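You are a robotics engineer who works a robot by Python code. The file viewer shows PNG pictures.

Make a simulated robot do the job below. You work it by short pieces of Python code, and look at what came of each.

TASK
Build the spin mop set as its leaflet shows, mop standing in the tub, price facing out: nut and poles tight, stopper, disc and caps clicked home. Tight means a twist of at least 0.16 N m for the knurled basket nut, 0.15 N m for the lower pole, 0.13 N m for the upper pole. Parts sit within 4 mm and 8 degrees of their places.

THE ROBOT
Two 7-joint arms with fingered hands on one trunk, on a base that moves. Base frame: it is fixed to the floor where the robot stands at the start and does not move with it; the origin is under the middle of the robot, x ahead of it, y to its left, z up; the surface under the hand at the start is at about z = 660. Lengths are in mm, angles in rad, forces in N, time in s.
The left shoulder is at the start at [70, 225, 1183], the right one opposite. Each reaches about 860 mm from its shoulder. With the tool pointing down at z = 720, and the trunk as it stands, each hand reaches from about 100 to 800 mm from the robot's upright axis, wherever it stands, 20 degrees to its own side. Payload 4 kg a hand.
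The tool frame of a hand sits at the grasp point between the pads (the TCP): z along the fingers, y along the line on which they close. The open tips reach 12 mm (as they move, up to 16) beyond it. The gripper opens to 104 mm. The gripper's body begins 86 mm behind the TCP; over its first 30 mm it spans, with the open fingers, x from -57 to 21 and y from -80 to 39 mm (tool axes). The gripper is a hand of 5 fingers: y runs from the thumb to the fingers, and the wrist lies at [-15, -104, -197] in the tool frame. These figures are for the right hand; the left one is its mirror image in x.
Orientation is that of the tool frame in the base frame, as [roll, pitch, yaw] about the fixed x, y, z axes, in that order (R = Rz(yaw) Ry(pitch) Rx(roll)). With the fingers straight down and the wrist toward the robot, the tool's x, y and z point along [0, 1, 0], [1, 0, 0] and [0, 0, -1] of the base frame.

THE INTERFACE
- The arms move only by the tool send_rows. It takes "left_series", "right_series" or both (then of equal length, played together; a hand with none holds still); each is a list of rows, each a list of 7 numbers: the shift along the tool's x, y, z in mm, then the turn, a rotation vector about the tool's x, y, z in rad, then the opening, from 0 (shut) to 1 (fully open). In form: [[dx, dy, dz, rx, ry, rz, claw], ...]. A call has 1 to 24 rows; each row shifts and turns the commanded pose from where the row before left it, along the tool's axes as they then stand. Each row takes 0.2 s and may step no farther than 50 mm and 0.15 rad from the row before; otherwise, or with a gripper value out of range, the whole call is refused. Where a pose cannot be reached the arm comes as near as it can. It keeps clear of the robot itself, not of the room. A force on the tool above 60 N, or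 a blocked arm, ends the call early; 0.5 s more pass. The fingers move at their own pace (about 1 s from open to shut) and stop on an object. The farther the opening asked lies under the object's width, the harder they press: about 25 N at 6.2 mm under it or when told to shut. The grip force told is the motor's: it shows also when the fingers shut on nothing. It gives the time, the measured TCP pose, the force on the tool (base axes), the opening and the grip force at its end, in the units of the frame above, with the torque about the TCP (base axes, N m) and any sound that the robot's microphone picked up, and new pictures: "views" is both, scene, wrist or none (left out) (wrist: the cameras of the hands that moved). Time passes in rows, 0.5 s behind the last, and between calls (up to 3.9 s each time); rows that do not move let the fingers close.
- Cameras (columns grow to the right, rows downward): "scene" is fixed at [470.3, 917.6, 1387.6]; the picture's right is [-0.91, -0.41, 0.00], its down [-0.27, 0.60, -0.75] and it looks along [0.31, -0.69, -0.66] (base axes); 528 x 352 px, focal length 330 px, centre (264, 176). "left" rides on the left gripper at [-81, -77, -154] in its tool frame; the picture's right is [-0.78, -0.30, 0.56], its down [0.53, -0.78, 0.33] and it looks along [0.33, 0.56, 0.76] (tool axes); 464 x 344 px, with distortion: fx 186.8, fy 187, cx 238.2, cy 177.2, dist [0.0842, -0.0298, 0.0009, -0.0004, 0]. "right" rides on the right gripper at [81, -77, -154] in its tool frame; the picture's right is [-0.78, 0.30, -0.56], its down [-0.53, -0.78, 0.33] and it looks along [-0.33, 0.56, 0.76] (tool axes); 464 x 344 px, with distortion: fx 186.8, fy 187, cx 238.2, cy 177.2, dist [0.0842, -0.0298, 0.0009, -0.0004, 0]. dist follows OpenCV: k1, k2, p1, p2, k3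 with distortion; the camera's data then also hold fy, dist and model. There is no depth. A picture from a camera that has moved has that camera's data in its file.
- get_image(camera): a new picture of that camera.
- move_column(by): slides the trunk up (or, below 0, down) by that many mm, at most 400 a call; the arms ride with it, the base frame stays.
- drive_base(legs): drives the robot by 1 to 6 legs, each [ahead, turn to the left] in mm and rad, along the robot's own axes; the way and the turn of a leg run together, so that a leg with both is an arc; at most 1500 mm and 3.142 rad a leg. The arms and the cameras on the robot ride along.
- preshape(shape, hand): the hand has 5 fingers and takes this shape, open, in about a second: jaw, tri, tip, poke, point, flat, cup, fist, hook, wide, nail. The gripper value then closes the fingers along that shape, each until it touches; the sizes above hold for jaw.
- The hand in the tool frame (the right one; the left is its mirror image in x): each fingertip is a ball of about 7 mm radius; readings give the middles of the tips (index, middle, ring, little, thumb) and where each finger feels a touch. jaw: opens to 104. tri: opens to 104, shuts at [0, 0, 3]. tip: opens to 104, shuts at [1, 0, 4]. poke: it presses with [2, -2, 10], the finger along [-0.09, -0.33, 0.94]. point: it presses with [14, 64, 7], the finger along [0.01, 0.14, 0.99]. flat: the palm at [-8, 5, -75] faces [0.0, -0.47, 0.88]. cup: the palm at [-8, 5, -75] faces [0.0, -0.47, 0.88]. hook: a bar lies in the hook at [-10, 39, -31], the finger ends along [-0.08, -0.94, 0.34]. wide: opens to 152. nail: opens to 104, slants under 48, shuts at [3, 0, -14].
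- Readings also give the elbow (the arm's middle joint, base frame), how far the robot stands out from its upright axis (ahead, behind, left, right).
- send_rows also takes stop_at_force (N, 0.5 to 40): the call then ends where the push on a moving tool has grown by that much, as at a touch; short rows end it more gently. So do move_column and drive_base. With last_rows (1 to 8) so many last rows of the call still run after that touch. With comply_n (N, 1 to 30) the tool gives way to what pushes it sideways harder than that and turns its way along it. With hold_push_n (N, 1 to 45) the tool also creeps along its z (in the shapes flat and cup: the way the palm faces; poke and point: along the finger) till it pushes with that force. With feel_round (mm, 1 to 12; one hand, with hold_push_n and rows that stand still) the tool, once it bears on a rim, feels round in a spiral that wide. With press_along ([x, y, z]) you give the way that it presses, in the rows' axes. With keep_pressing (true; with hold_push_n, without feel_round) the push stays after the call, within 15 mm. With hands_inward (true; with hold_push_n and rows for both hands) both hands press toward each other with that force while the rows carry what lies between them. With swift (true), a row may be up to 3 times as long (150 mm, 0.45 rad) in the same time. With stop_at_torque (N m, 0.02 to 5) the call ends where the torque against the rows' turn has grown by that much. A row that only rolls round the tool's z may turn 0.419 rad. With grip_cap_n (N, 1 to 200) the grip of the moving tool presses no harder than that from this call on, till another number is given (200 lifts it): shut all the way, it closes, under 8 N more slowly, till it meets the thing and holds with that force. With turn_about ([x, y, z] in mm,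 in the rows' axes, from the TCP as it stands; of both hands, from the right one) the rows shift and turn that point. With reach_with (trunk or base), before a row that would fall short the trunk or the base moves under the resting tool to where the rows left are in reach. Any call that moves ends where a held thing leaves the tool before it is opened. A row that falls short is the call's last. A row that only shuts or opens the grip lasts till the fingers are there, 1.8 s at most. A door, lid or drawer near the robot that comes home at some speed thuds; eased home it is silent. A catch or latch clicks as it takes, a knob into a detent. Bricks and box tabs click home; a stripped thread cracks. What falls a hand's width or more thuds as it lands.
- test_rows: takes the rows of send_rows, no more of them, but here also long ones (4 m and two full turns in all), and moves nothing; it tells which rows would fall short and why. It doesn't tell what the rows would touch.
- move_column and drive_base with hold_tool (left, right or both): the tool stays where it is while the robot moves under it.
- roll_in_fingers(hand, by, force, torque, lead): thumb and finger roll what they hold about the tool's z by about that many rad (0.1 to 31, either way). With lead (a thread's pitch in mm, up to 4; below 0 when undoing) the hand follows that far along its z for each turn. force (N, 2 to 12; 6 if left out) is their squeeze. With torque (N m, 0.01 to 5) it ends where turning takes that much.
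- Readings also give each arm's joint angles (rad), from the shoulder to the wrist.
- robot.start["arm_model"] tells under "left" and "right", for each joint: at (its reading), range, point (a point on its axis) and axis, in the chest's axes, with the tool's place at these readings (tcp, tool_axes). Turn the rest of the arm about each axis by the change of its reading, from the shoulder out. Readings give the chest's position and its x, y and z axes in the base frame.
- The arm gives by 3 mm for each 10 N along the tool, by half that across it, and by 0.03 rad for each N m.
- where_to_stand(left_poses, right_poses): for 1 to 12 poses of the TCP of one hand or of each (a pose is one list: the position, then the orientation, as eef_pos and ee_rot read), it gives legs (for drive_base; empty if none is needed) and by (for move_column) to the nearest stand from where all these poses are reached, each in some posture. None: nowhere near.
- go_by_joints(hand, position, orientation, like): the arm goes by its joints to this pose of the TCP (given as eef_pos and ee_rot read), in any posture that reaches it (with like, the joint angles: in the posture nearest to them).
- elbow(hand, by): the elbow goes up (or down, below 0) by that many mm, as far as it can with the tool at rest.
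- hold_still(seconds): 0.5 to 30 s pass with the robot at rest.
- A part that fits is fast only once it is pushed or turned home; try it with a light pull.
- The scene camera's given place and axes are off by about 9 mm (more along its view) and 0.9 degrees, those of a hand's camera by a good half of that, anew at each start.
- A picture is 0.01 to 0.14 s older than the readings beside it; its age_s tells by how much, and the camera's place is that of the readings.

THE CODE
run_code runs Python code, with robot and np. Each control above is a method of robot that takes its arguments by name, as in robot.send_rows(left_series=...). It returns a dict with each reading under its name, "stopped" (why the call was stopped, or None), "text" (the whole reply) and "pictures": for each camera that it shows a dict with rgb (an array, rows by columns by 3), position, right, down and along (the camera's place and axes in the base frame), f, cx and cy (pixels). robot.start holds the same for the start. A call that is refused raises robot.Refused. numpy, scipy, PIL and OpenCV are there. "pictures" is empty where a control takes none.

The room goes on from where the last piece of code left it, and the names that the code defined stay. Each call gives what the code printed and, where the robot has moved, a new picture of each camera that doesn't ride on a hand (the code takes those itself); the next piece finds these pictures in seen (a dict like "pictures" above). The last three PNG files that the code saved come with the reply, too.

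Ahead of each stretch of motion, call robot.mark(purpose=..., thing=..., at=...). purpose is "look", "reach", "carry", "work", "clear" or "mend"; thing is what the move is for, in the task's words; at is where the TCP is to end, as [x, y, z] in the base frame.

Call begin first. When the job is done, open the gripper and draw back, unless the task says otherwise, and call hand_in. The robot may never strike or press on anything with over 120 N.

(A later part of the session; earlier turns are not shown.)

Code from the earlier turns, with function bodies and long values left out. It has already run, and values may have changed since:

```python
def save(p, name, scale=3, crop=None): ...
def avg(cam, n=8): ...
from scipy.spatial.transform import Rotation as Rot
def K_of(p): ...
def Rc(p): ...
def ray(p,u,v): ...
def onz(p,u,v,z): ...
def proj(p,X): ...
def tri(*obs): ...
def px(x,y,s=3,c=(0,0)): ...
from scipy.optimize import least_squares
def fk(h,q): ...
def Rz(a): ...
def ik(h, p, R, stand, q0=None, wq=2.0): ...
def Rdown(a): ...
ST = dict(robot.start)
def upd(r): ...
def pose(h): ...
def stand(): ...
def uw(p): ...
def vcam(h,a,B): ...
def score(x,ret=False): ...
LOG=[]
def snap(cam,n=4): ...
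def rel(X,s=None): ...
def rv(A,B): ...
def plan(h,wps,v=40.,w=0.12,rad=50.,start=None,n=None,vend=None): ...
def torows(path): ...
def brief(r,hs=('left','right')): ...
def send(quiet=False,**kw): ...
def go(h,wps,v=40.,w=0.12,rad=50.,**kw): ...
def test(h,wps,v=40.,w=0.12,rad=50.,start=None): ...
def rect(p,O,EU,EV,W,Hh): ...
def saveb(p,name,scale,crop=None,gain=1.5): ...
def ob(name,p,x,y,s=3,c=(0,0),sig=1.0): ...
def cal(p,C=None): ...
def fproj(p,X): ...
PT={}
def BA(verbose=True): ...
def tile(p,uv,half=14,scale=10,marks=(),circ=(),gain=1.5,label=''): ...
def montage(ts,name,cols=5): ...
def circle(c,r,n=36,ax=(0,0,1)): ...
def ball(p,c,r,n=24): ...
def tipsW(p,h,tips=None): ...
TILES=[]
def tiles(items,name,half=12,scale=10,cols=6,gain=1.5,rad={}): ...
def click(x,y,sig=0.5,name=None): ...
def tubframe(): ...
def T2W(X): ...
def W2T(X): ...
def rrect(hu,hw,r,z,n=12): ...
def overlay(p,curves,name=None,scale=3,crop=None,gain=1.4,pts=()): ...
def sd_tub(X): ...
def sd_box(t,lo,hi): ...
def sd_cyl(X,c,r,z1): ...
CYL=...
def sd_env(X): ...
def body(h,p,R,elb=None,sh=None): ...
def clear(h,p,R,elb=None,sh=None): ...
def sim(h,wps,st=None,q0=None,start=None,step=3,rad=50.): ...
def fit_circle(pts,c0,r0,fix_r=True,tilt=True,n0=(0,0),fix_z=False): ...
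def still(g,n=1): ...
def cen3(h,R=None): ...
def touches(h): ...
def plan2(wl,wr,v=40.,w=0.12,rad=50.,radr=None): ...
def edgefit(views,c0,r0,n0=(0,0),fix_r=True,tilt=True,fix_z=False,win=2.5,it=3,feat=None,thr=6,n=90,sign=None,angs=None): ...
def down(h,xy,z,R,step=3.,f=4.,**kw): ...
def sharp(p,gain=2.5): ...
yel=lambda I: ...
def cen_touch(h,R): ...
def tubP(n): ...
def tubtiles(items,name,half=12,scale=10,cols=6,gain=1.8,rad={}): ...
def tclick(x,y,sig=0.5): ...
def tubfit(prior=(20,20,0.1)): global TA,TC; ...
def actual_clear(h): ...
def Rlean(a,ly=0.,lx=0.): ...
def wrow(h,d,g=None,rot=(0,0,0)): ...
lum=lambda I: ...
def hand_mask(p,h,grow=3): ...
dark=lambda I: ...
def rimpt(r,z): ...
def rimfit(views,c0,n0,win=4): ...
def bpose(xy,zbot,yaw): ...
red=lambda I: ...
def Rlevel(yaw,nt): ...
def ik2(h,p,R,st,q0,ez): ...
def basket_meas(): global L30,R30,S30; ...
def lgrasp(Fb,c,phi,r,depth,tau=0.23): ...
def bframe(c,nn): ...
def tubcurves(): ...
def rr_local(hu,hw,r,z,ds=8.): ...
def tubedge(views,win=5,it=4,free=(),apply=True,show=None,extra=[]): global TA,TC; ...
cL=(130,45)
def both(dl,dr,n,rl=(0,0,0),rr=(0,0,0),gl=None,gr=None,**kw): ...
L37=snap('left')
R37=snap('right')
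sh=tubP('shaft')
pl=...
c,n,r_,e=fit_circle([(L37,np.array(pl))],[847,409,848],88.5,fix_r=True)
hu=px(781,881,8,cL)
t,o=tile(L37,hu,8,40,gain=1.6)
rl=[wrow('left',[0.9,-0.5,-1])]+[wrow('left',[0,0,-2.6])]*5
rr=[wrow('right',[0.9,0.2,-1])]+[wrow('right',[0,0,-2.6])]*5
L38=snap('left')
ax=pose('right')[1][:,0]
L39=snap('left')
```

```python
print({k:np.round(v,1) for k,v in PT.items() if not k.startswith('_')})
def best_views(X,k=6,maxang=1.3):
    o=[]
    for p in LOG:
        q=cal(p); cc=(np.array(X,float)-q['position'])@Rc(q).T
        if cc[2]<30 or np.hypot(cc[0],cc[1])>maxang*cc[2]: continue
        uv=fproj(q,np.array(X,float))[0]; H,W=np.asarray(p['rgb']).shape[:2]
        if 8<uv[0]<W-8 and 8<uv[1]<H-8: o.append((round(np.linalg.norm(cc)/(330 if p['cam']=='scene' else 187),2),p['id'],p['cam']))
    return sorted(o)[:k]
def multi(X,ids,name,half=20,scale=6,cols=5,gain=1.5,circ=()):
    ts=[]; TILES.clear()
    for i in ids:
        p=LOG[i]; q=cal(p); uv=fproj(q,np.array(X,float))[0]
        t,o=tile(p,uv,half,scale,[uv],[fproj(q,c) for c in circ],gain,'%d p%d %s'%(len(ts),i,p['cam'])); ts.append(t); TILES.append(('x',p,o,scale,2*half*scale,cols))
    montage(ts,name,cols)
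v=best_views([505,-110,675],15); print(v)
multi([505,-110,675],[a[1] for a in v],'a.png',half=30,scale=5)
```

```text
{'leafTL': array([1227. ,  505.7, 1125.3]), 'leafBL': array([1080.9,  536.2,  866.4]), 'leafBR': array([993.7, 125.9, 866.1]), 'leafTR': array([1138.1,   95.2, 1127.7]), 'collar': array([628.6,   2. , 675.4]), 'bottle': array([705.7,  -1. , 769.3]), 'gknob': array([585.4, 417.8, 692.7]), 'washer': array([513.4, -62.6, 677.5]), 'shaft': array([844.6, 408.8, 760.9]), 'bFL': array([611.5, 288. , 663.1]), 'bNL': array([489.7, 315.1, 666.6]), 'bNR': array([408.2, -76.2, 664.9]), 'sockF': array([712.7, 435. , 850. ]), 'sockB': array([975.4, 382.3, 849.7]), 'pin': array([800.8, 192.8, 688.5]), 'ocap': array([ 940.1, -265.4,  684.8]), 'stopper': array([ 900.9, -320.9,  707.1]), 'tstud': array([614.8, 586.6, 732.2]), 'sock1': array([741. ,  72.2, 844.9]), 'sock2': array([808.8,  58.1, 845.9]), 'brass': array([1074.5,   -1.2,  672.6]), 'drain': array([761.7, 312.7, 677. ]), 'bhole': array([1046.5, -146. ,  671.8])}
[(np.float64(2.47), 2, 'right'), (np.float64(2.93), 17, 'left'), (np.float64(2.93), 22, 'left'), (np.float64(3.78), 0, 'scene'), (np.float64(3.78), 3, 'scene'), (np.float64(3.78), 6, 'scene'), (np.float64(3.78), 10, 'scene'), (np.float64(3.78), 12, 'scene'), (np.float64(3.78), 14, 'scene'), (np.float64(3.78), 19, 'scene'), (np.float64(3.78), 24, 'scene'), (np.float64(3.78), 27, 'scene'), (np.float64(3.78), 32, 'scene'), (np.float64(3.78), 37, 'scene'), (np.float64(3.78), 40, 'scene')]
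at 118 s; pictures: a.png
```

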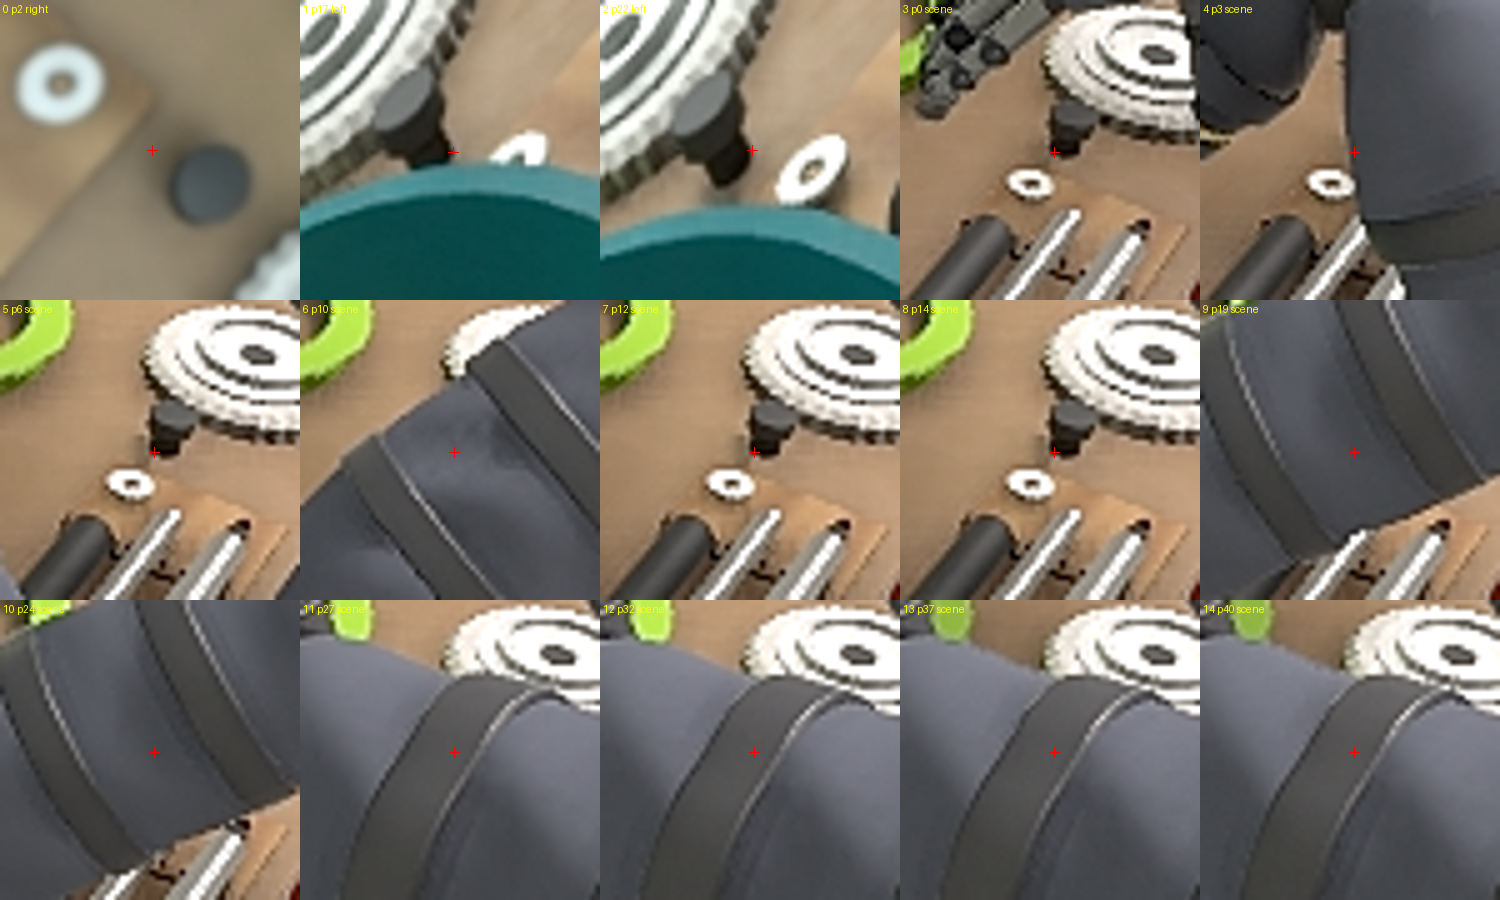

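```python
print(CYL)
st=stand(); print(st)
for yaw in (0.3,0.7,1.1,1.5):
    print('yaw',yaw)
    sim('right',[([840,325,900],Rlean(1.3,0,-0.4),0.25),([720,200,930],Rdown((yaw+1.3)/2),0.3),([513,-63,790],Rdown(yaw),0.45),([513,-63,680],Rdown(yaw),0.45)],step=6)
```

```text
{'bottle': (array([707.83,  -1.91, 767.16]), 20, 768), 'teal': (array([615.81, 587.67, 730.21]), 15, 732), 'card': (array([ 569, -446]), 55, 740), 'holder': (array([876.08, 552.39,   0.  ]), 28, 815)}
(360.0, 123.8, np.float64(0.3285811356595934), 1182.4)
yaw 0.3
[841. 328. 807.] e=0 [ 0.63  0.56 -1.16  1.62 -1.65  0.21  2.46] elb [ 718. -161.  954.] [(18, 'fore', 'tub'), (120, 'fore', 'bottle')]
[773. 255. 917.] e=10 [ 0.19 -0.04 -0.37  2.27 -2.84  1.66  2.98] elb [569. -21. 863.] [(99, 'fore', 'tub'), (101, 'elbow', 'bottle')]
[635.  93. 873.] e=105 [-0.42  0.05 -0.07  2.49 -2.84  1.5   2.98] elb [ 394. -120.  873.] [(67, 'palm', 'tub'), (154, 'palm', 'bottle')]
[514. -62. 762.] e=64 [-1.13 -0.38  0.49  2.49 -2.39  0.96  2.35] elb [ 204.  -47. 1035.] [(132, 'palm', 'table'), (145, 'palm', 'bottle')]
[513. -63. 680.] e=34 [-1.13 -0.38  0.39  2.19 -2.27  0.64  2.1 ] elb [ 204.  -45. 1034.] [(50, 'palm', 'table'), (135, 'palm', 'bottle')]
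yaw 0.7
[841. 328. 807.] e=0 [ 0.63  0.56 -1.16  1.62 -1.65  0.21  2.46] elb [ 718. -161.  954.] [(18, 'fore', 'tub'), (120, 'fore', 'bottle')]
[757. 238. 921.] e=0 [ 0.21 -0.03 -0.4   2.32 -2.83  1.77  2.98] elb [575. -24. 864.] [(97, 'elbow', 'bottle'), (104, 'fore', 'tub')]
[615.  67. 859.] e=95 [-0.55  0.29 -0.21  2.49 -2.83  1.28  2.98] elb [ 387. -199.  901.] [(72, 'palm', 'tub'), (140, 'palm', 'bottle')]
[513. -63. 723.] e=24 [-1.13 -0.38  0.53  2.35 -2.11  1.04  1.78] elb [ 203.  -48. 1035.] [(93, 'palm', 'table'), (131, 'palm', 'bottle')]
[513. -63. 680.] e=8 [-1.13 -0.38  0.47  2.22 -2.09  0.9   1.66] elb [ 204.  -46. 1035.] [(50, 'palm', 'table'), (129, 'palm', 'bottle')]
yaw 1.1
[841. 328. 807.] e=0 [ 0.63  0.56 -1.16  1.62 -1.65  0.21  2.46] elb [ 718. -161.  954.] [(18, 'fore', 'tub'), (120, 'fore', 'bottle')]
[755. 236. 921.] e=0 [ 0.27  0.09 -0.42  2.29 -2.64  1.74  2.98] elb [606. -51. 870.] [(86, 'elbow', 'bottle'), (107, 'fore', 'tub')]
[614.  65. 858.] e=79 [-0.41  0.71 -0.23  2.49 -2.41  1.18  2.98] elb [ 488. -294.  943.] [(70, 'palm', 'tub'), (141, 'palm', 'bottle')]
[513. -63. 723.] e=49 [-1.13  0.82 -0.18  2.33 -2.83  0.47  2.98] elb [ 390. -357. 1068.] [(93, 'palm', 'table'), (128, 'palm', 'bottle')]
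[513. -63. 680.] e=26 [-1.13  0.83 -0.22  2.18 -2.84  0.28  2.98] elb [ 391. -358. 1069.] [(50, 'palm', 'table'), (127, 'palm', 'bottle')]
yaw 1.5
[841. 328. 807.] e=0 [ 0.63  0.56 -1.16  1.62 -1.65  0.21  2.46] elb [ 718. -161.  954.] [(18, 'fore', 'tub'), (120, 'fore', 'bottle')]
[754. 236. 921.] e=0 [ 0.36  0.22 -0.47  2.26 -2.44  1.67  2.98] elb [642. -85. 885.] [(93, 'elbow', 'bottle'), (117, 'fore', 'tub')]
[614.  65. 858.] e=58 [-0.34  0.72 -0.19  2.49 -2.16  1.3   2.71] elb [ 508. -291.  940.] [(69, 'palm', 'tub'), (143, 'palm', 'bottle')]
[513. -63. 723.] e=0 [-1.09 -0.08  0.46  2.36 -2.1   1.37  1.43] elb [ 225. -143. 1013.] [(93, 'palm', 'table'), (128, 'palm', 'bottle')]
[513. -63. 680.] e=0 [-1.03 -0.08  0.43  2.21 -2.13  1.31  1.36] elb [ 235. -139.  996.] [(50, 'palm', 'table'), (127, 'palm', 'bottle')]
at 118 s; pictures: none, as the robot has not moved
```

```python
qL0=np.array(ST['left_joint angles'])
for hd in (-0.3,-0.5):
    st2=(360.,123.8,hd,1182.4); print('heading',hd)
    for nm,X,yaws in (('washer',[513,-63,677],(-1.6,-1.2,-0.8)),('washerH',[513,-63,800],(-1.6,-1.2,-0.8)),('nut',[501,-141,690],(-1.6,-1.2,-0.8)),('shaft',[847,410,755],(-2,-1.2,-0.4,0.4,1.2)),('shaftH',[847,410,900],(-1.2,-0.4)),('ring',[700,-120,680],(-1.8,-1.2)),('bottle',[706,-1,740],(-1.2,-0.6)),('holder',[877,553,850],(-0.6,0,0.6))):
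        for y in yaws:
            q,e,pts=ik('left',X,Rdown(y),st2,[0.6,0.4,-0.4,1.6,0.5,-1.3,0.2],wq=1.0)
            print(nm,y,'e=%.0f'%e,q,pts[3].round(0),clear('left',np.array(X,float),Rdown(y),pts[3],pts[1])[:1])
```

```text
heading -0.3
washer -1.6 e=0 [ 0.07  0.19 -1.26  1.85  0.13 -1.05 -0.02] [532. 351. 856.] [(47, 'palm', 'table')]
washer -1.2 e=0 [-0.1   0.13 -1.23  1.86 -0.27 -1.09  0.36] [476. 349. 854.] [(47, 'palm', 'table')]
washer -0.8 e=0 [-0.16  0.06 -1.28  1.8  -0.59 -1.23  0.81] [450. 332. 855.] [(47, 'palm', 'table')]
washerH -1.6 e=0 [ 0.22  0.13 -1.31  2.17  0.2  -1.44  0.13] [574. 317. 862.] [(73, 'elbow', 'tub')]
washerH -1.2 e=0 [ 0.07  0.07 -1.34  2.17 -0.19 -1.53  0.42] [521. 313. 853.] [(123, 'elbow', 'tub')]
washerH -0.8 e=0 [-0.02 -0.01 -1.4   2.11 -0.51 -1.66  0.73] [484. 295. 853.] [(141, 'elbow', 'table')]
nut -1.6 e=0 [ 0.15 -0.04 -1.31  1.66  0.11 -1.08  0.03] [535. 272. 858.] [(60, 'palm', 'table')]
nut -1.2 e=0 [ 0.01 -0.08 -1.31  1.65 -0.27 -1.15  0.44] [489. 271. 855.] [(60, 'palm', 'table')]
nut -0.8 e=0 [-0.03 -0.15 -1.37  1.58 -0.55 -1.3   0.89] [468. 252. 859.] [(60, 'palm', 'table')]
shaft -2 e=0 [ 0.07  0.76  0.12  1.46  1.38 -1.8  -1.77] [595. 527. 948.] [(37, 'flange', 'tub')]
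shaft -1.2 e=0 [-0.33  0.85  0.26  1.72  1.44 -1.19 -1.07] [519. 574. 975.] [(36, 'flange', 'tub')]
shaft -0.4 e=0 [-0.41  0.51  0.42  2.    0.77 -1.12 -0.25] [451. 507. 914.] [(38, 'flange', 'tub')]
shaft 0.4 e=0 [-0.35  0.43  0.23  2.12  0.06 -1.33  0.75] [455. 478. 896.] [(38, 'flange', 'tub')]
shaft 1.2 e=0 [-0.08  0.2   0.15  2.   -0.44 -1.79  1.24] [506. 384. 859.] [(27, 'fore', 'tub')]
shaftH -1.2 e=0 [-0.02  0.64  0.61  1.95  1.29 -1.86 -0.87] [565. 511. 924.] [(117, 'fore', 'tub')]
shaftH -0.4 e=0 [-0.16  0.51  0.64  2.25  0.84 -1.67 -0.18] [517. 491. 901.] [(120, 'palm', 'tub')]
ring -1.8 e=0 [ 0.43  0.03 -0.98  1.38  0.74 -1.06 -0.65] [632. 270. 886.] [(-11, 'fore', 'tub')]
ring -1.2 e=0 [ 0.28  0.02 -0.99  1.53  0.18 -1.02  0.11] [587. 280. 868.] [(8, 'fore', 'tub')]
bottle -1.2 e=0 [ 0.19  0.35 -0.89  2.01  0.32 -1.19  0.09] [591. 392. 875.] [(2, 'palm', 'bottle')]
bottle -0.6 e=0 [ 0.04  0.18 -0.89  2.02 -0.23 -1.37  0.62] [529. 353. 856.] [(2, 'palm', 'bottle')]
holder -0.6 e=0 [-0.12  0.62  0.85  1.7   1.07 -1.62 -0.81] [535. 518. 923.] [(40, 'palm', 'tub')]
holder 0 e=0 [-0.19  0.51  0.83  1.93  0.7  -1.47 -0.19] [506. 496. 904.] [(43, 'palm', 'tub')]
holder 0.6 e=0 [-0.1   0.41  0.71  2.04  0.2  -1.58  0.37] [521. 460. 885.] [(43, 'palm', 'tub')]
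heading -0.5
washer -1.6 e=0 [-0.02  0.27 -1.16  1.94  0.03 -1.04  0.1 ] [566. 349. 860.] [(47, 'palm', 'table')]
washer -1.2 e=0 [-0.16  0.19 -1.14  1.93 -0.36 -1.11  0.49] [512. 349. 858.] [(47, 'palm', 'table')]
washer -0.8 e=0 [-0.18  0.11 -1.21  1.86 -0.64 -1.29  0.94] [492. 330. 857.] [(47, 'palm', 'table')]
washerH -1.6 e=0 [ 0.14  0.23 -1.22  2.26  0.09 -1.46  0.21] [602. 311. 861.] [(44, 'elbow', 'tub')]
washerH -1.2 e=0 [ 0.01  0.14 -1.27  2.25 -0.29 -1.56  0.5 ] [550. 308. 853.] [(94, 'elbow', 'tub')]
washerH -0.8 e=0 [-0.05  0.04 -1.33  2.18 -0.59 -1.71  0.82] [516. 289. 852.] [(123, 'elbow', 'tub')]
nut -1.6 e=0 [ 0.11  0.06 -1.21  1.76  0.03 -1.1   0.15] [566. 268. 855.] [(60, 'palm', 'table')]
nut -1.2 e=0 [-0.01 -0.01 -1.22  1.74 -0.34 -1.19  0.55] [522. 267. 853.] [(60, 'palm', 'table')]
nut -0.8 e=0 [-0.03 -0.09 -1.28  1.66 -0.59 -1.37  0.99] [503. 247. 855.] [(60, 'palm', 'table')]
shaft -2 e=0 [ 0.17  1.59 -0.97  1.54  2.45 -0.96 -2.12] [ 699.  571. 1174.] [(37, 'flange', 'tub')]
shaft -1.2 e=0 [-0.39  0.45  0.81  1.77  1.22 -1.56 -1.23] [518. 473. 909.] [(36, 'flange', 'tub')]
shaft -0.4 e=0 [-0.57  0.31  0.76  2.04  0.84 -1.15 -0.4 ] [448. 462. 913.] [(38, 'flange', 'tub')]
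shaft 0.4 e=0 [-0.51  0.21  0.58  2.19  0.1  -1.27  0.58] [443. 426. 895.] [(38, 'flange', 'tub')]
shaft 1.2 e=0 [-0.21  0.07  0.49  2.1  -0.45 -1.71  1.13] [500. 342. 858.] [(26, 'fore', 'tub')]
shaftH -1.2 e=0 [-0.2   0.54  1.01  2.    1.29 -1.99 -0.95] [579. 469. 911.] [(98, 'fore', 'tub')]
shaftH -0.4 e=0 [-0.29  0.36  1.04  2.29  0.9  -1.75 -0.32] [527. 441. 890.] [(119, 'fore', 'tub')]
ring -1.8 e=0 [ 0.36  0.24 -0.91  1.56  0.72 -1.03 -0.5 ] [670. 281. 883.] [(-13, 'fore', 'tub')]
ring -1.2 e=0 [ 0.19  0.17 -0.88  1.69  0.13 -1.04  0.22] [615. 287. 863.] [(-6, 'fore', 'tub')]
bottle -1.2 e=0 [ 0.04  0.49 -0.75  2.14  0.26 -1.16  0.2 ] [620. 402. 886.] [(2, 'palm', 'bottle')]
bottle -0.6 e=0 [-0.09  0.28 -0.75  2.14 -0.28 -1.39  0.7 ] [553. 362. 861.] [(2, 'palm', 'bottle')]
holder -0.6 e=0 [-0.29  0.53  1.23  1.7   1.08 -1.7  -0.91] [555. 483. 917.] [(40, 'palm', 'tub')]
holder 0 e=0 [-0.33  0.41  1.19  1.94  0.76 -1.51 -0.31] [521. 460. 900.] [(43, 'palm', 'tub')]
holder 0.6 e=0 [-0.22  0.32  1.07  2.07  0.25 -1.57  0.24] [535. 420. 880.] [(43, 'palm', 'tub')]
at 118 s; pictures: none, as the robot has not moved
```

```python
pl_,Rl_=pose('left'); pr_,Rr_=pose('right')
wl=[(pl_+[0,-2.5,25],Rl_,0.21),(pl_+[-5,-15,100],Rl_,0.25),([730,330,925],Rdown(-1.1),0.4),([593,63,850],Rdown(-0.57),0.45)]
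wr=[(pr_+[0,-6,25],Rr_,0.25),(pr_+[-5,-25,90],Rr_,0.3),([850,100,940],Rlean(1.0,0,-0.7),0.4),([882,-119,900],Rlean(0.63,0,-0.2),0.5)]
sim('left',wl,step=3); test('left',wl)
sim('right',wr,step=2); test('right',wr)
```

```text
[857. 494. 803.] e=0 [ 1.    0.42 -0.96  1.07  1.28 -1.58 -1.54] elb [ 566.  559. 1027.] [(25, 'palm', 'tub'), (42, 'palm', 'holder')]
[847. 474. 891.] e=0 [ 1.07  0.47 -0.91  1.28  1.35 -1.73 -1.34] elb [ 565.  575. 1050.] [(95, 'palm', 'tub'), (123, 'palm', 'holder')]
[783. 395. 916.] e=0 [ 0.88  0.58 -0.78  1.75  1.4  -1.61 -0.79] elb [ 514.  594. 1014.] [(118, 'palm', 'tub'), (194, 'palm', 'holder')]
[718. 306. 918.] e=0 [ 0.67  0.6  -0.75  2.16  1.19 -1.46 -0.24] elb [472. 586. 973.] [(103, 'palm', 'tub'), (221, 'elbow', 'teal')]
[665. 203. 889.] e=0 [ 0.53  0.39 -0.98  2.37  0.68 -1.55  0.2 ] elb [475. 518. 919.] [(71, 'palm', 'tub'), (183, 'elbow', 'teal')]
[612. 101. 861.] e=0 [ 0.37  0.12 -1.33  2.33  0.12 -1.71  0.51] elb [465. 417. 877.] [(61, 'palm', 'tub'), (159, 'palm', 'bottle')]
[593.  63. 850.] e=0 [ 0.31  0.02 -1.45  2.26 -0.05 -1.74  0.61] elb [456. 380. 869.] [(77, 'palm', 'tub'), (143, 'palm', 'bottle')]
left hand would fall short: row 16, 17 (row 16: the arm would meet the robot's body; short by 29.0 mm and 0.052 rad; the last pose is in reach with the trunk moved by 100.0 mm; with reach_with the robot looks for a place from which the rows are in reach)
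left fingertips at the last pose, as now bent (base frame): [[595.0, 53.0, 846.0], [605.0, 66.0, 846.0], [601.0, 88.0, 914.0], [607.0, 98.0, 919.0], [585.0, 68.0, 848.0]]
[841. 328. 807.] e=0 [ 0.63  0.56 -1.16  1.62 -1.65  0.21  2.46] elb [ 718. -161.  954.] [(18, 'fore', 'tub'), (120, 'fore', 'bottle')]
[839. 315. 856.] e=0 [ 0.61  0.61 -1.04  1.77 -1.9   0.33  2.75] elb [ 716. -179.  959.] [(60, 'fore', 'tub'), (135, 'palm', 'stand')]
[839. 261. 905.] e=0 [ 0.49  0.74 -0.84  2.   -2.1   0.43  2.98] elb [ 690. -226.  965.] [(100, 'flange', 'tub'), (150, 'palm', 'stand')]
[844. 186. 922.] e=0 [ 0.15  0.82 -0.48  2.17 -2.15  0.48  2.98] elb [ 624. -272.  956.] [(100, 'palm', 'tub'), (149, 'palm', 'stand')]
[850. 111. 935.] e=0 [-0.17  0.89 -0.13  2.28 -2.13  0.46  2.98] elb [ 566. -312.  972.] [(108, 'palm', 'tub'), (157, 'palm', 'stand')]
[860.  35. 928.] e=0 [-0.39  0.9   0.19  2.31 -2.04  0.59  2.98] elb [ 527. -333.  988.] [(118, 'palm', 'tub'), (171, 'palm', 'stand')]
[871. -40. 914.] e=0 [-0.49  0.88  0.42  2.27 -1.99  0.8   2.98] elb [ 506. -338.  994.] [(149, 'palm', 'tub'), (197, 'palm', 'stand')]
[ 881. -109.  902.] e=0 [-0.51  0.88  0.55  2.19 -1.98  0.98  2.98] elb [ 502. -340.  997.] [(191, 'palm', 'tub'), (214, 'elbow', 'card')]
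[ 882. -119.  900.] e=0 [-0.51  0.88  0.57  2.18 -1.98  1.01  2.98] elb [ 503. -341.  998.] [(198, 'palm', 'tub'), (215, 'elbow', 'card')]
every row is in reach
right fingertips at the last pose, as now bent (base frame): [[881.0, -110.0, 895.0], [891.0, -123.0, 894.0], [881.0, -150.0, 961.0], [886.0, -162.0, 965.0], [875.0, -124.0, 893.0]]
at 118 s; pictures: scene
```

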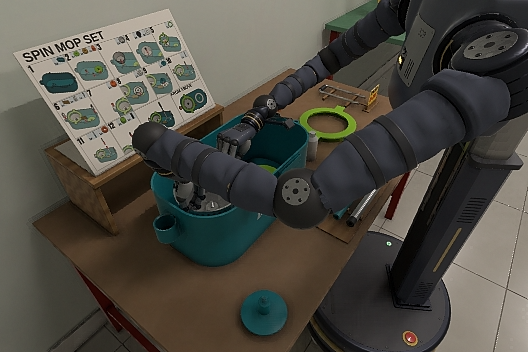

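```python
st=stand(); Rb=Rz(st[2]); pb=np.array([st[0],st[1],st[3]])
def fkw(h,q,st=None):
    st=st or stand(); Rb=Rz(st[2]); pb=np.array([st[0],st[1],st[3]]); a,B,pts=fk(h,q); return Rb@a+pb,Rb@B,(Rb@pts.T).T+pb
q1,e,_=ik('right',pr_+[-5,-22,75],Rot.from_rotvec(-Rr_[:,0]*0.17).as_matrix()@Rr_,st,ST['right_joint angles']); print(q1,e)
q2,e,_=ik('right',[882,-119,880],Rlean(0.63,0,-0.15),st,[0.3,0.3,-0.3,1.9,0,-1.3,0.3]); print(q2,e)
for t in np.linspace(0,1,9):
    q=q1+(q2-q1)*t; a,B,pts=fkw('right',q); print(a.round(0),B[:,2],round(np.arctan2(B[1,1],B[0,1]),2),q,clear('right',a,B,pts[3],pts[1])[:1])
wl=[(pl_+[0,-2.5,25],Rl_,0.21),(pl_+[-5,-15,100],Rl_,0.25),([740,330,915],Rdown(-1.1),0.4),([625,150,860],Rdown(-0.8),0.45),([595,65,780],Rdown(-0.7),0.45)]
sim('left',wl,step=3); test('left',wl)
```

```text
[ 0.51  0.64 -0.96  1.81 -1.45  0.23  2.26] 0.045506578581924924
[-0.17  0.47  0.6   2.15  0.96 -1.46 -0.42] 0.04291975661071356
[836. 306. 882.] [ 0.1   0.72 -0.69] 1.35 [ 0.51  0.64 -0.96  1.81 -1.45  0.23  2.26] [(49, 'wrist', 'tub')]
[907. 283. 960.] [ 0.36  0.8  -0.49] 1.08 [ 0.43  0.62 -0.76  1.85 -1.15  0.02  1.92] [(70, 'wrist', 'tub')]
[ 979.  220. 1004.] [ 0.61  0.69 -0.4 ] 0.62 [ 0.34  0.6  -0.57  1.89 -0.85 -0.19  1.59] [(87, 'palm', 'leaf')]
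[1032.  135. 1008.] [ 0.75  0.48 -0.45] 0.24 [ 0.26  0.58 -0.37  1.93 -0.54 -0.41  1.25] [(47, 'palm', 'leaf')]
[1052.   50.  980.] [ 0.74  0.28 -0.61] 0.08 [ 0.17  0.56 -0.18  1.98 -0.24 -0.62  0.92] [(68, 'palm', 'leaf')]
[1040.  -19.  940.] [ 0.61  0.15 -0.78] 0.07 [ 0.09  0.54  0.01  2.02  0.06 -0.83  0.59] [(120, 'palm', 'leaf')]
[1001.  -68.  904.] [ 0.41  0.09 -0.91] 0.17 [ 0.    0.52  0.21  2.06  0.36 -1.04  0.25] [(163, 'cam', 'tub')]
[945. -98. 883.] [ 0.23  0.08 -0.97] 0.35 [-0.08  0.5   0.4   2.1   0.66 -1.25 -0.08] [(177, 'elbow', 'card')]
[ 882. -119.  880.] [ 0.12  0.09 -0.99] 0.63 [-0.17  0.47  0.6   2.15  0.96 -1.46 -0.42] [(176, 'elbow', 'card')]
[857. 494. 803.] e=0 [ 1.    0.42 -0.96  1.07  1.28 -1.58 -1.54] elb [ 566.  559. 1027.] [(25, 'palm', 'tub'), (42, 'palm', 'holder')]
[848. 475. 890.] e=0 [ 1.07  0.47 -0.91  1.27  1.35 -1.73 -1.35] elb [ 566.  575. 1050.] [(94, 'palm', 'tub'), (121, 'palm', 'holder')]
[790. 397. 910.] e=0 [ 0.89  0.57 -0.79  1.71  1.39 -1.6  -0.82] elb [ 518.  591. 1014.] [(116, 'palm', 'tub'), (187, 'palm', 'holder')]
[728. 311. 908.] e=0 [ 0.67  0.6  -0.75  2.11  1.2  -1.44 -0.3 ] elb [473. 584. 972.] [(97, 'palm', 'tub'), (220, 'elbow', 'teal')]
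[667. 216. 880.] e=0 [ 0.51  0.44 -0.95  2.34  0.74 -1.5   0.1 ] elb [464. 530. 922.] [(62, 'palm', 'tub'), (188, 'elbow', 'teal')]
[615. 123. 834.] e=0 [ 0.33  0.24 -1.25  2.32  0.22 -1.55  0.34] elb [439. 451. 877.] [(33, 'palm', 'tub'), (147, 'palm', 'bottle')]
[595.  65. 780.] e=0 [ 0.21  0.14 -1.41  2.14 -0.03 -1.43  0.44] elb [412. 409. 861.] [(51, 'palm', 'tub'), (89, 'palm', 'bottle')]
left hand would fall short: row 17, 18 (row 17: the arm would meet the robot's body; short by 25.0 mm and 0.017 rad; the last pose is in reach with the trunk moved by 50.0 mm; with reach_with the robot looks for a place from which the rows are in reach)
left fingertips at the last pose, as now bent (base frame): [[596.0, 54.0, 776.0], [607.0, 67.0, 776.0], [606.0, 89.0, 844.0], [613.0, 98.0, 849.0], [587.0, 71.0, 778.0]]
at 118 s; pictures: scene
```

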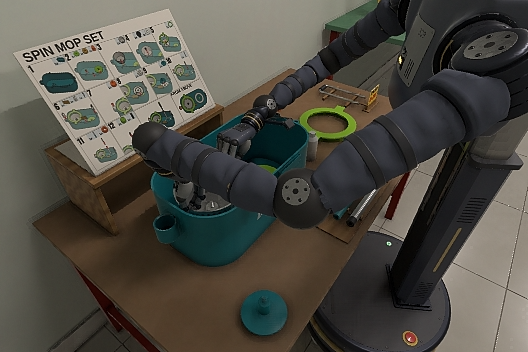

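```python
robot.mark(purpose='clear',thing='basket',at=[857,492,903])
rl=[wrow('left',[0,-1.2,0],0.16),wrow('left',[0,-1.3,0],0.21),wrow('left',[0,0,1],0.21)]
rr=[wrow('right',[0,-0.5,0],0.12),wrow('right',[0,-0.5,0],0.24),wrow('right',[0,0,1],0.26)]
r=send(left=rl,right=rr)
if not r['stopped']:
    L40=snap('left'); overlay(L40,[circle(sh,4,16),circle([*sh[:2],817],88.5,60)],'a.png',4,gain=1.3,crop=(100,20,400,344))
```

```text
t=119.3 stopped=None
 left p=[857.  491.3 803.5] yaw=-1.694 z=[0.043, 0.315, -0.948] F=[0.1, -0.3, -0.2] T=[0.03, 0.05, 0.03] gap=20.0 gf=0.1 elbow=[566.3, 555.4, 1030.2] q=[1.0, 0.42, -0.96, 1.07, 1.28, -1.59, -1.54]
 right p=[840.6 327.5 806.1] yaw=1.362 z=[0.074, 0.595, -0.8] F=[0.4, 0.7, -0.6] T=[-0.05, 0.0, 0.0] gap=20.8 gf=0.0 elbow=[717.0, -162.4, 951.3] q=[0.63, 0.56, -1.16, 1.62, -1.65, 0.21, 2.46]
 left joints allow a turn about the tool's z of: [1.571, -3.84] | right joints allow a turn about the tool's z of: [0.0, 0.0]
at 119 s; pictures: scene, a.png
```

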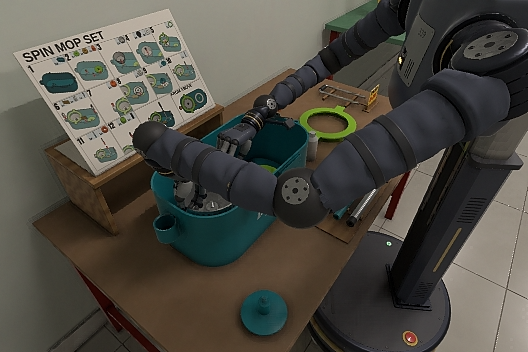

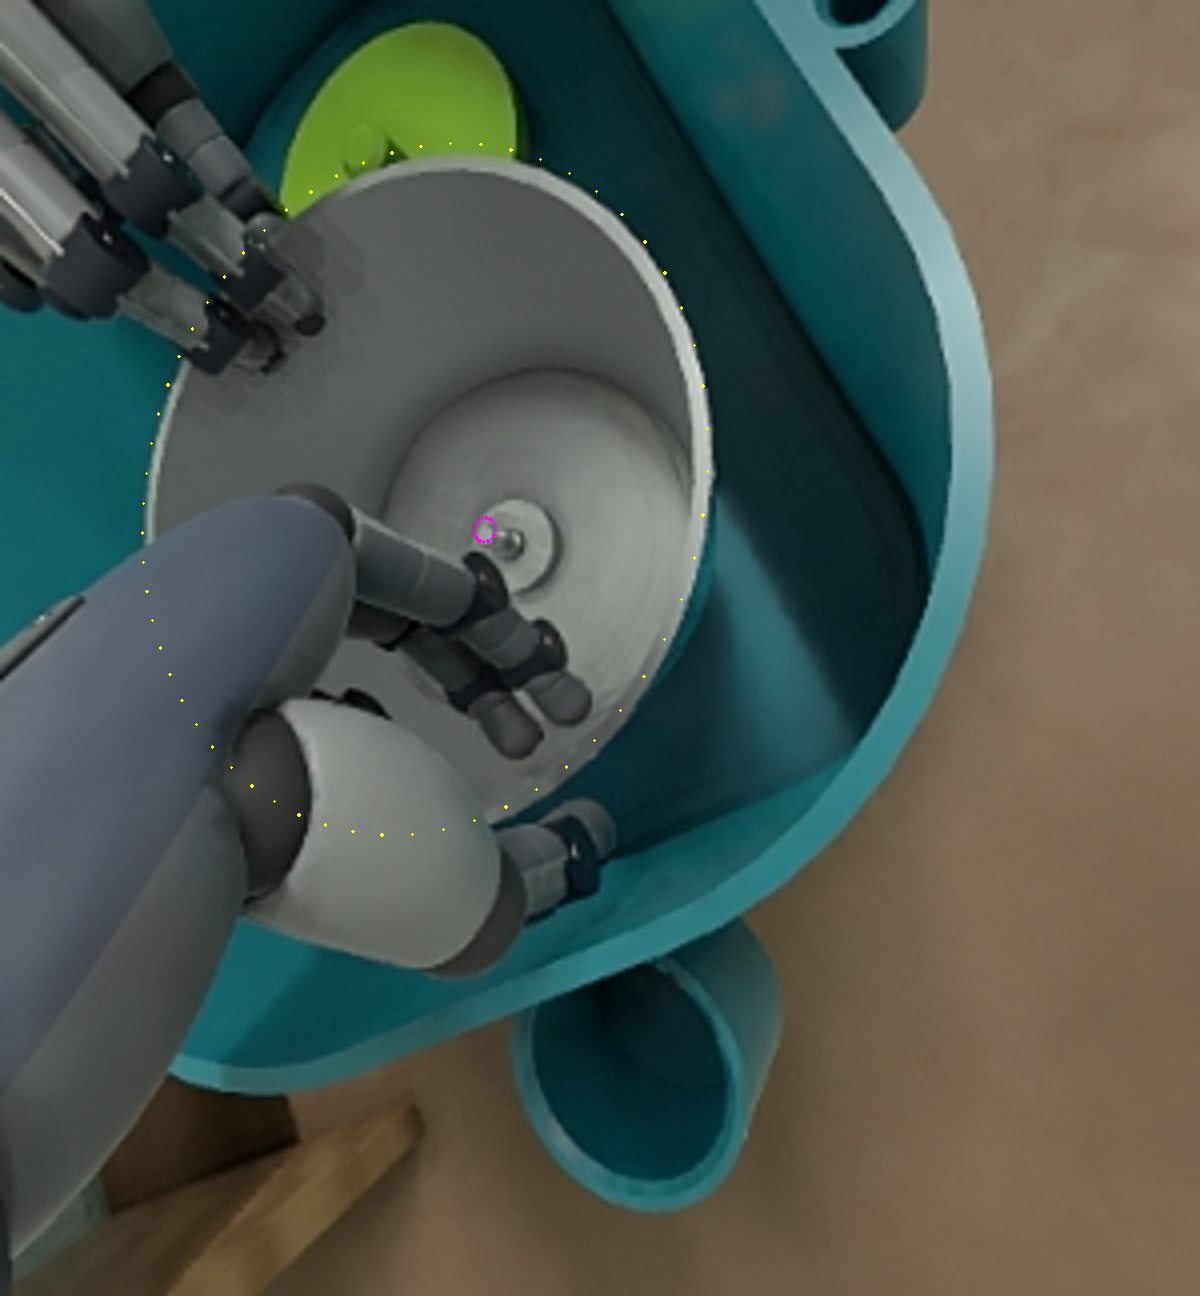

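```python
r=both([0,-1,14],[-1,-7,14],2,gr=0.3)
r=upd(robot.move_column(by=100)); brief(r)
L41=snap('left');R41=snap('right');S41=snap('scene')
tubedge([L41,S41])
sh=tubP('shaft')
overlay(L41,[circle(sh,4,16),circle([*sh[:2],815.5],88.5,60),circle([*sh[:2],741.5],16.2,24)],'a.png',6,gain=1.3,crop=(120,60,330,260))
print(stand())
```

```text
t=120.2 stopped=None
 left p=[856.8 492.2 818.2] yaw=-1.696 z=[0.045, 0.315, -0.948] F=[0.8, -0.1, 0.5] T=[-0.02, -0.03, 0.01] gap=21.9 gf=0.0 elbow=[565.4, 562.9, 1031.2] q=[1.02, 0.43, -0.96, 1.1, 1.29, -1.61, -1.52]
 right p=[837.8 319.5 821.4] yaw=1.363 z=[0.074, 0.595, -0.801] F=[-0.9, -0.3, 0.6] T=[-0.02, -0.02, -0.03] gap=29.4 gf=0.0 elbow=[717.2, -173.5, 955.5] q=[0.63, 0.6, -1.14, 1.68, -1.75, 0.23, 2.58]
 left joints allow a turn about the tool's z of: [1.571, -3.84] | right joints allow a turn about the tool's z of: [0.0, 0.0]
t=122.0 stopped=None
 left p=[856.9 491.8 918.9] yaw=-1.694 z=[0.042, 0.315, -0.948] F=[0.4, 0.7, -0.3] T=[-0.02, -0.02, 0.01] gap=21.9 gf=0.1 elbow=[564.4, 557.8, 1130.8] q=[1.02, 0.43, -0.96, 1.1, 1.29, -1.61, -1.52]
 right p=[839.4 319.  920.6] yaw=1.362 z=[0.075, 0.596, -0.799] F=[-0.5, 0.1, -0.1] T=[0.04, -0.02, -0.03] gap=29.4 gf=0.1 elbow=[717.1, -172.5, 1062.4] q=[0.63, 0.6, -1.14, 1.68, -1.74, 0.22, 2.57]
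tubedge [825.17 301.06  -0.2  121.   228.    86.   849.5 ] d [-0.2 -0.5  0.7] n 106 med 0.18 shaft [847.2 409.  760.9]
(359.6, 122.1, np.float64(0.3285811356595934), 1282.8)
at 122 s; pictures: scene, a.png
```

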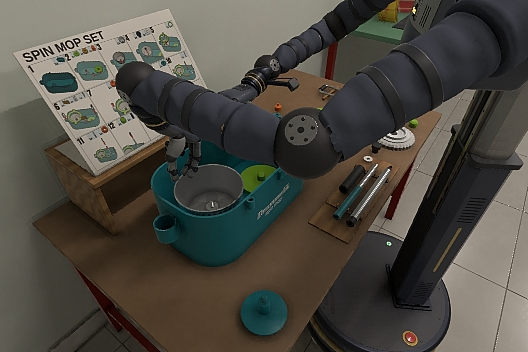

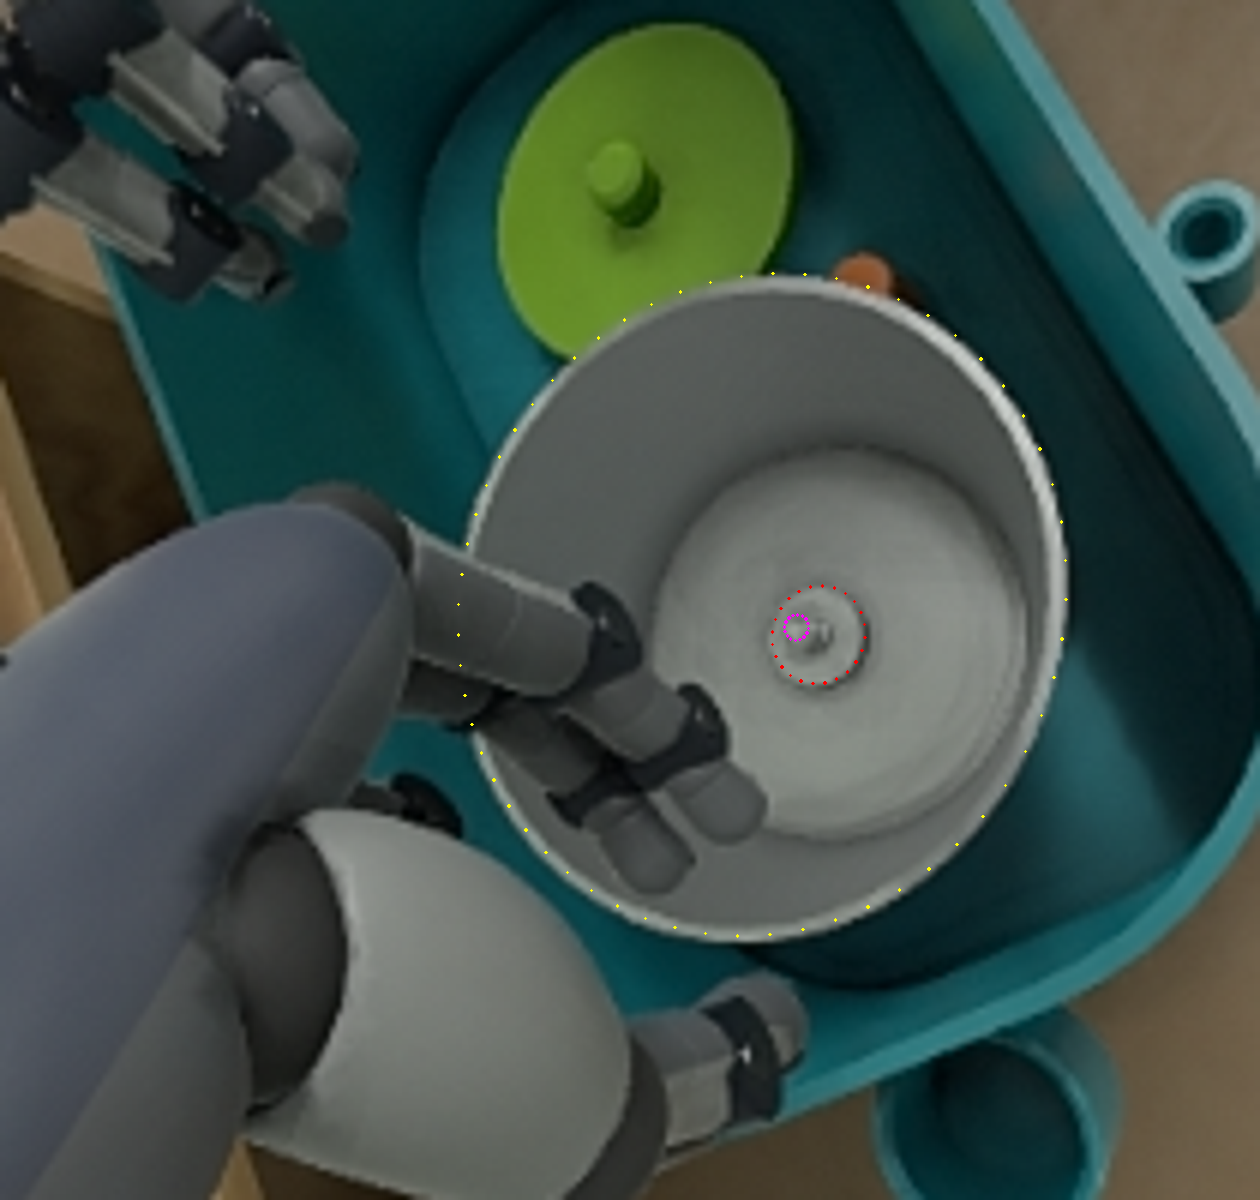

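```python
st=stand(); qr=np.array(ST['right_joint angles'])
def ikpos(h,p,q0,w567,st):
    def f(x):
        a,B,_=fkw(h,np.r_[x,w567],st); return np.r_[a-p,8*(x-q0[:4])]
    s=least_squares(f,q0[:4]); return np.r_[s.x,w567]
wr=[];q=qr
for p,w in (([855,270,965],[-1.55,0.0,2.3]),([880,190,985],[-1.2,-0.3,1.85]),([900,50,965],[-0.55,-0.75,1.1]),([882,-119,900],[0.3,-1.2,0.3])):
    q=ikpos('right',np.array(p,float),q,w,st); a,B,pts=fkw('right',q,st); print(a.round(0),B[:,2],B[:,1],q,pts[3].round(0)); wr.append((a,B,0.4))
wr[-1]=(np.array([882,-119,900.]),Rlean(0.63,0,-0.1),0.5)
sim('right',wr,step=2); test('right',wr+[([882,-119,800],Rdown(0.4),0.5),([750,-119,800],Rdown(0.4),0.5)])
wl=[([750,340,925],Rdown(-1.1),0.4),([625,150,885],Rdown(-0.7),0.45),([595,65,800],Rdown(-0.57),0.45)]
sim('left',wl,step=3); test('left',wl)
```

```text
[855. 270. 965.] [ 0.26  0.67 -0.69] [0.12 0.69 0.71] [ 0.59  0.77 -1.14  1.84 -1.55  0.    2.3 ] [ 705. -228. 1080.]
[880. 190. 985.] [ 0.51  0.58 -0.63] [0.15 0.66 0.73] [ 0.51  0.99 -1.15  2.01 -1.2  -0.3   1.85] [ 682. -286. 1115.]
[900.  50. 965.] [ 0.68  0.06 -0.73] [0.41 0.79 0.45] [ 0.45  1.23 -1.16  2.24 -0.55 -0.75  1.1 ] [ 656. -337. 1171.]
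[ 882. -119.  900.] [ 0.3  -0.62 -0.72] [ 0.63  0.7  -0.34] [ 0.51  1.29 -1.11  2.17  0.3  -1.2   0.3 ] [ 656. -344. 1192.]
[839. 319. 921.] e=0 [ 0.63  0.59 -1.14  1.67 -1.73  0.22  2.56] elb [ 718. -172. 1059.] [(122, 'palm', 'tub'), (165, 'palm', 'stand')]
[850. 285. 952.] e=0 [ 0.57  0.71 -1.1   1.8  -1.77  0.09  2.52] elb [ 705. -212. 1068.] [(131, 'wrist', 'tub'), (174, 'palm', 'leaf')]
[871. 218. 978.] e=0 [ 0.19  0.73 -0.65  1.96 -2.09  0.16  2.57] elb [ 625. -247. 1035.] [(135, 'cam', 'tub'), (169, 'palm', 'leaf')]
[886. 150. 979.] e=0 [-0.1   0.61 -0.29  2.1  -2.4   0.34  2.62] elb [ 550. -246. 1009.] [(139, 'cam', 'tub'), (160, 'palm', 'leaf')]
[894.  91. 971.] e=0 [-0.23  0.51 -0.11  2.2  -2.64  0.53  2.66] elb [ 505. -234.  997.] [(143, 'cam', 'tub'), (159, 'palm', 'leaf')]
[897.  20. 954.] e=0 [-0.31  0.5   0.05  2.24 -2.69  0.7   2.73] elb [ 484. -242. 1002.] [(141, 'palm', 'tub'), (167, 'palm', 'leaf')]
[891. -34. 933.] e=0 [-0.36  0.6   0.18  2.19 -2.48  0.82  2.82] elb [ 487. -273. 1024.] [(151, 'palm', 'tub'), (186, 'palm', 'leaf')]
[885. -89. 912.] e=0 [-0.4   0.7   0.29  2.09 -2.26  0.92  2.86] elb [ 494. -299. 1046.] [(176, 'palm', 'tub'), (215, 'palm', 'stand')]
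[ 882. -119.  900.] e=0 [-0.4   0.75  0.34  2.01 -2.14  0.99  2.86] elb [ 500. -309. 1056.] [(196, 'palm', 'tub'), (234, 'palm', 'stand')]
every row is in reach
right fingertips at the last pose, as now bent (base frame): [[767.0, -103.0, 796.0], [774.0, -118.0, 796.0], [753.0, -144.0, 855.0], [756.0, -156.0, 861.0], [727.0, -128.0, 797.0]]
[857. 492. 919.] e=0 [ 1.02  0.43 -0.96  1.09  1.29 -1.61 -1.52] elb [ 567.  560. 1132.] [(109, 'palm', 'tub'), (140, 'palm', 'holder')]
[813. 429. 921.] e=0 [ 0.84  0.53 -0.87  1.46  1.32 -1.51 -1.12] elb [ 517.  577. 1098.] [(134, 'palm', 'tub'), (173, 'palm', 'holder')]
[755. 346. 923.] e=0 [ 0.59  0.61 -0.79  1.87  1.2  -1.31 -0.62] elb [ 454.  578. 1059.] [(117, 'palm', 'tub'), (233, 'palm', 'holder')]
[690. 249. 906.] e=0 [ 0.35  0.51 -0.87  2.16  0.74 -1.29 -0.15] elb [ 413.  534. 1010.] [(89, 'palm', 'tub'), (272, 'palm', 'bottle')]
[629. 152. 879.] e=0 [ 0.11  0.31 -1.08  2.23  0.16 -1.36  0.15] elb [369. 451. 966.] [(64, 'palm', 'tub'), (195, 'palm', 'bottle')]
[598.  72. 807.] e=0 [-0.07  0.15 -1.23  1.96 -0.22 -1.18  0.34] elb [328. 383. 954.] [(49, 'palm', 'tub'), (111, 'palm', 'bottle')]
[595.  65. 800.] e=0 [-0.08  0.14 -1.24  1.93 -0.25 -1.16  0.36] elb [326. 376. 954.] [(52, 'palm', 'tub'), (104, 'palm', 'bottle')]
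every row is in reach
left fingertips at the last pose, as now bent (base frame): [[603.0, 49.0, 795.0], [612.0, 65.0, 795.0], [600.0, 91.0, 854.0], [605.0, 101.0, 861.0], [577.0, 77.0, 796.0]]
at 122 s; pictures: scene
```

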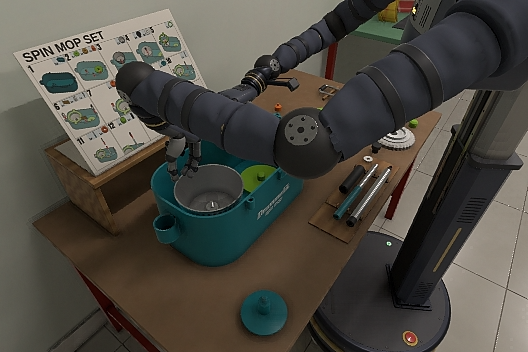

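```python
wr=[([860,150,945],Rlean(1.0,0,-0.6),0.4),([882,-119,900],Rlean(0.63,0,-0.2),0.5)]
wl=[([750,340,925],Rdown(-1.1),0.4),([625,150,885],Rdown(-0.7),0.45),([595,65,800],Rdown(-0.57),0.45)]
test('right',wr)
rl,rr=plan2(wl,wr)
robot.mark(purpose='reach',thing='washer',at=[513,-63,800])
r=send(left=rl,right=rr)
if not r['stopped']:
    r=upd(robot.drive_base(legs=[[0,-0.6286]])); brief(r); print(stand())
    L42=snap('left');R42=snap('right');S42=snap('scene')
    saveb(L42,'a.png',3,gain=1.3); saveb(R42,'b.png',3,gain=1.3)
```

```text
every row is in reach
right fingertips at the last pose, as now bent (base frame): [[895.0, -99.0, 901.0], [906.0, -112.0, 901.0], [882.0, -149.0, 953.0], [887.0, -160.0, 959.0], [863.0, -132.0, 893.0]]
t=125.6 stopped=None
 left p=[592.6  64.9 798.6] yaw=-0.574 z=[-0.004, 0.005, -1.0] F=[-0.6, 0.7, -0.7] T=[0.02, -0.01, 0.0] gap=46.2 gf=0.0 elbow=[330.1, 381.2, 955.4] q=[-0.06, 0.15, -1.26, 1.93, -0.25, -1.18, 0.39]
 right p=[ 881.1 -118.4  900.8] yaw=0.628 z=[0.165, 0.116, -0.979] F=[0.3, 0.7, 0.2] T=[-0.03, 0.01, 0.0] gap=50.1 gf=0.0 elbow=[474.3, -290.7, 1037.8] q=[-0.44, 0.63, 0.42, 2.02, -2.09, 0.94, 2.72]
 left joints allow a turn about the tool's z of: [2.443, -0.698] | right joints allow a turn about the tool's z of: [0.698, -4.887]
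t=127.8 stopped=None
 left p=[513.1 -60.3 798.2] yaw=-1.202 z=[-0.0, 0.006, -1.0] F=[0.3, -0.1, -0.3] T=[0.01, 0.0, -0.01] gap=46.2 gf=0.0 elbow=[491.8, 346.4, 954.9] q=[-0.06, 0.15, -1.26, 1.93, -0.25, -1.18, 0.39]
 right p=[ 640.5 -377.7  902.2] yaw=-0.000 z=[0.204, -0.002, -0.979] F=[-0.8, 0.5, 0.1] T=[0.0, -0.02, -0.01] gap=50.0 gf=0.1 elbow=[209.5, -279.9, 1036.0] q=[-0.44, 0.63, 0.42, 2.02, -2.09, 0.94, 2.72]
(359.4, 121.9, np.float64(-0.2984107053744006), 1282.8)
at 128 s; pictures: scene, a.png, b.png
```

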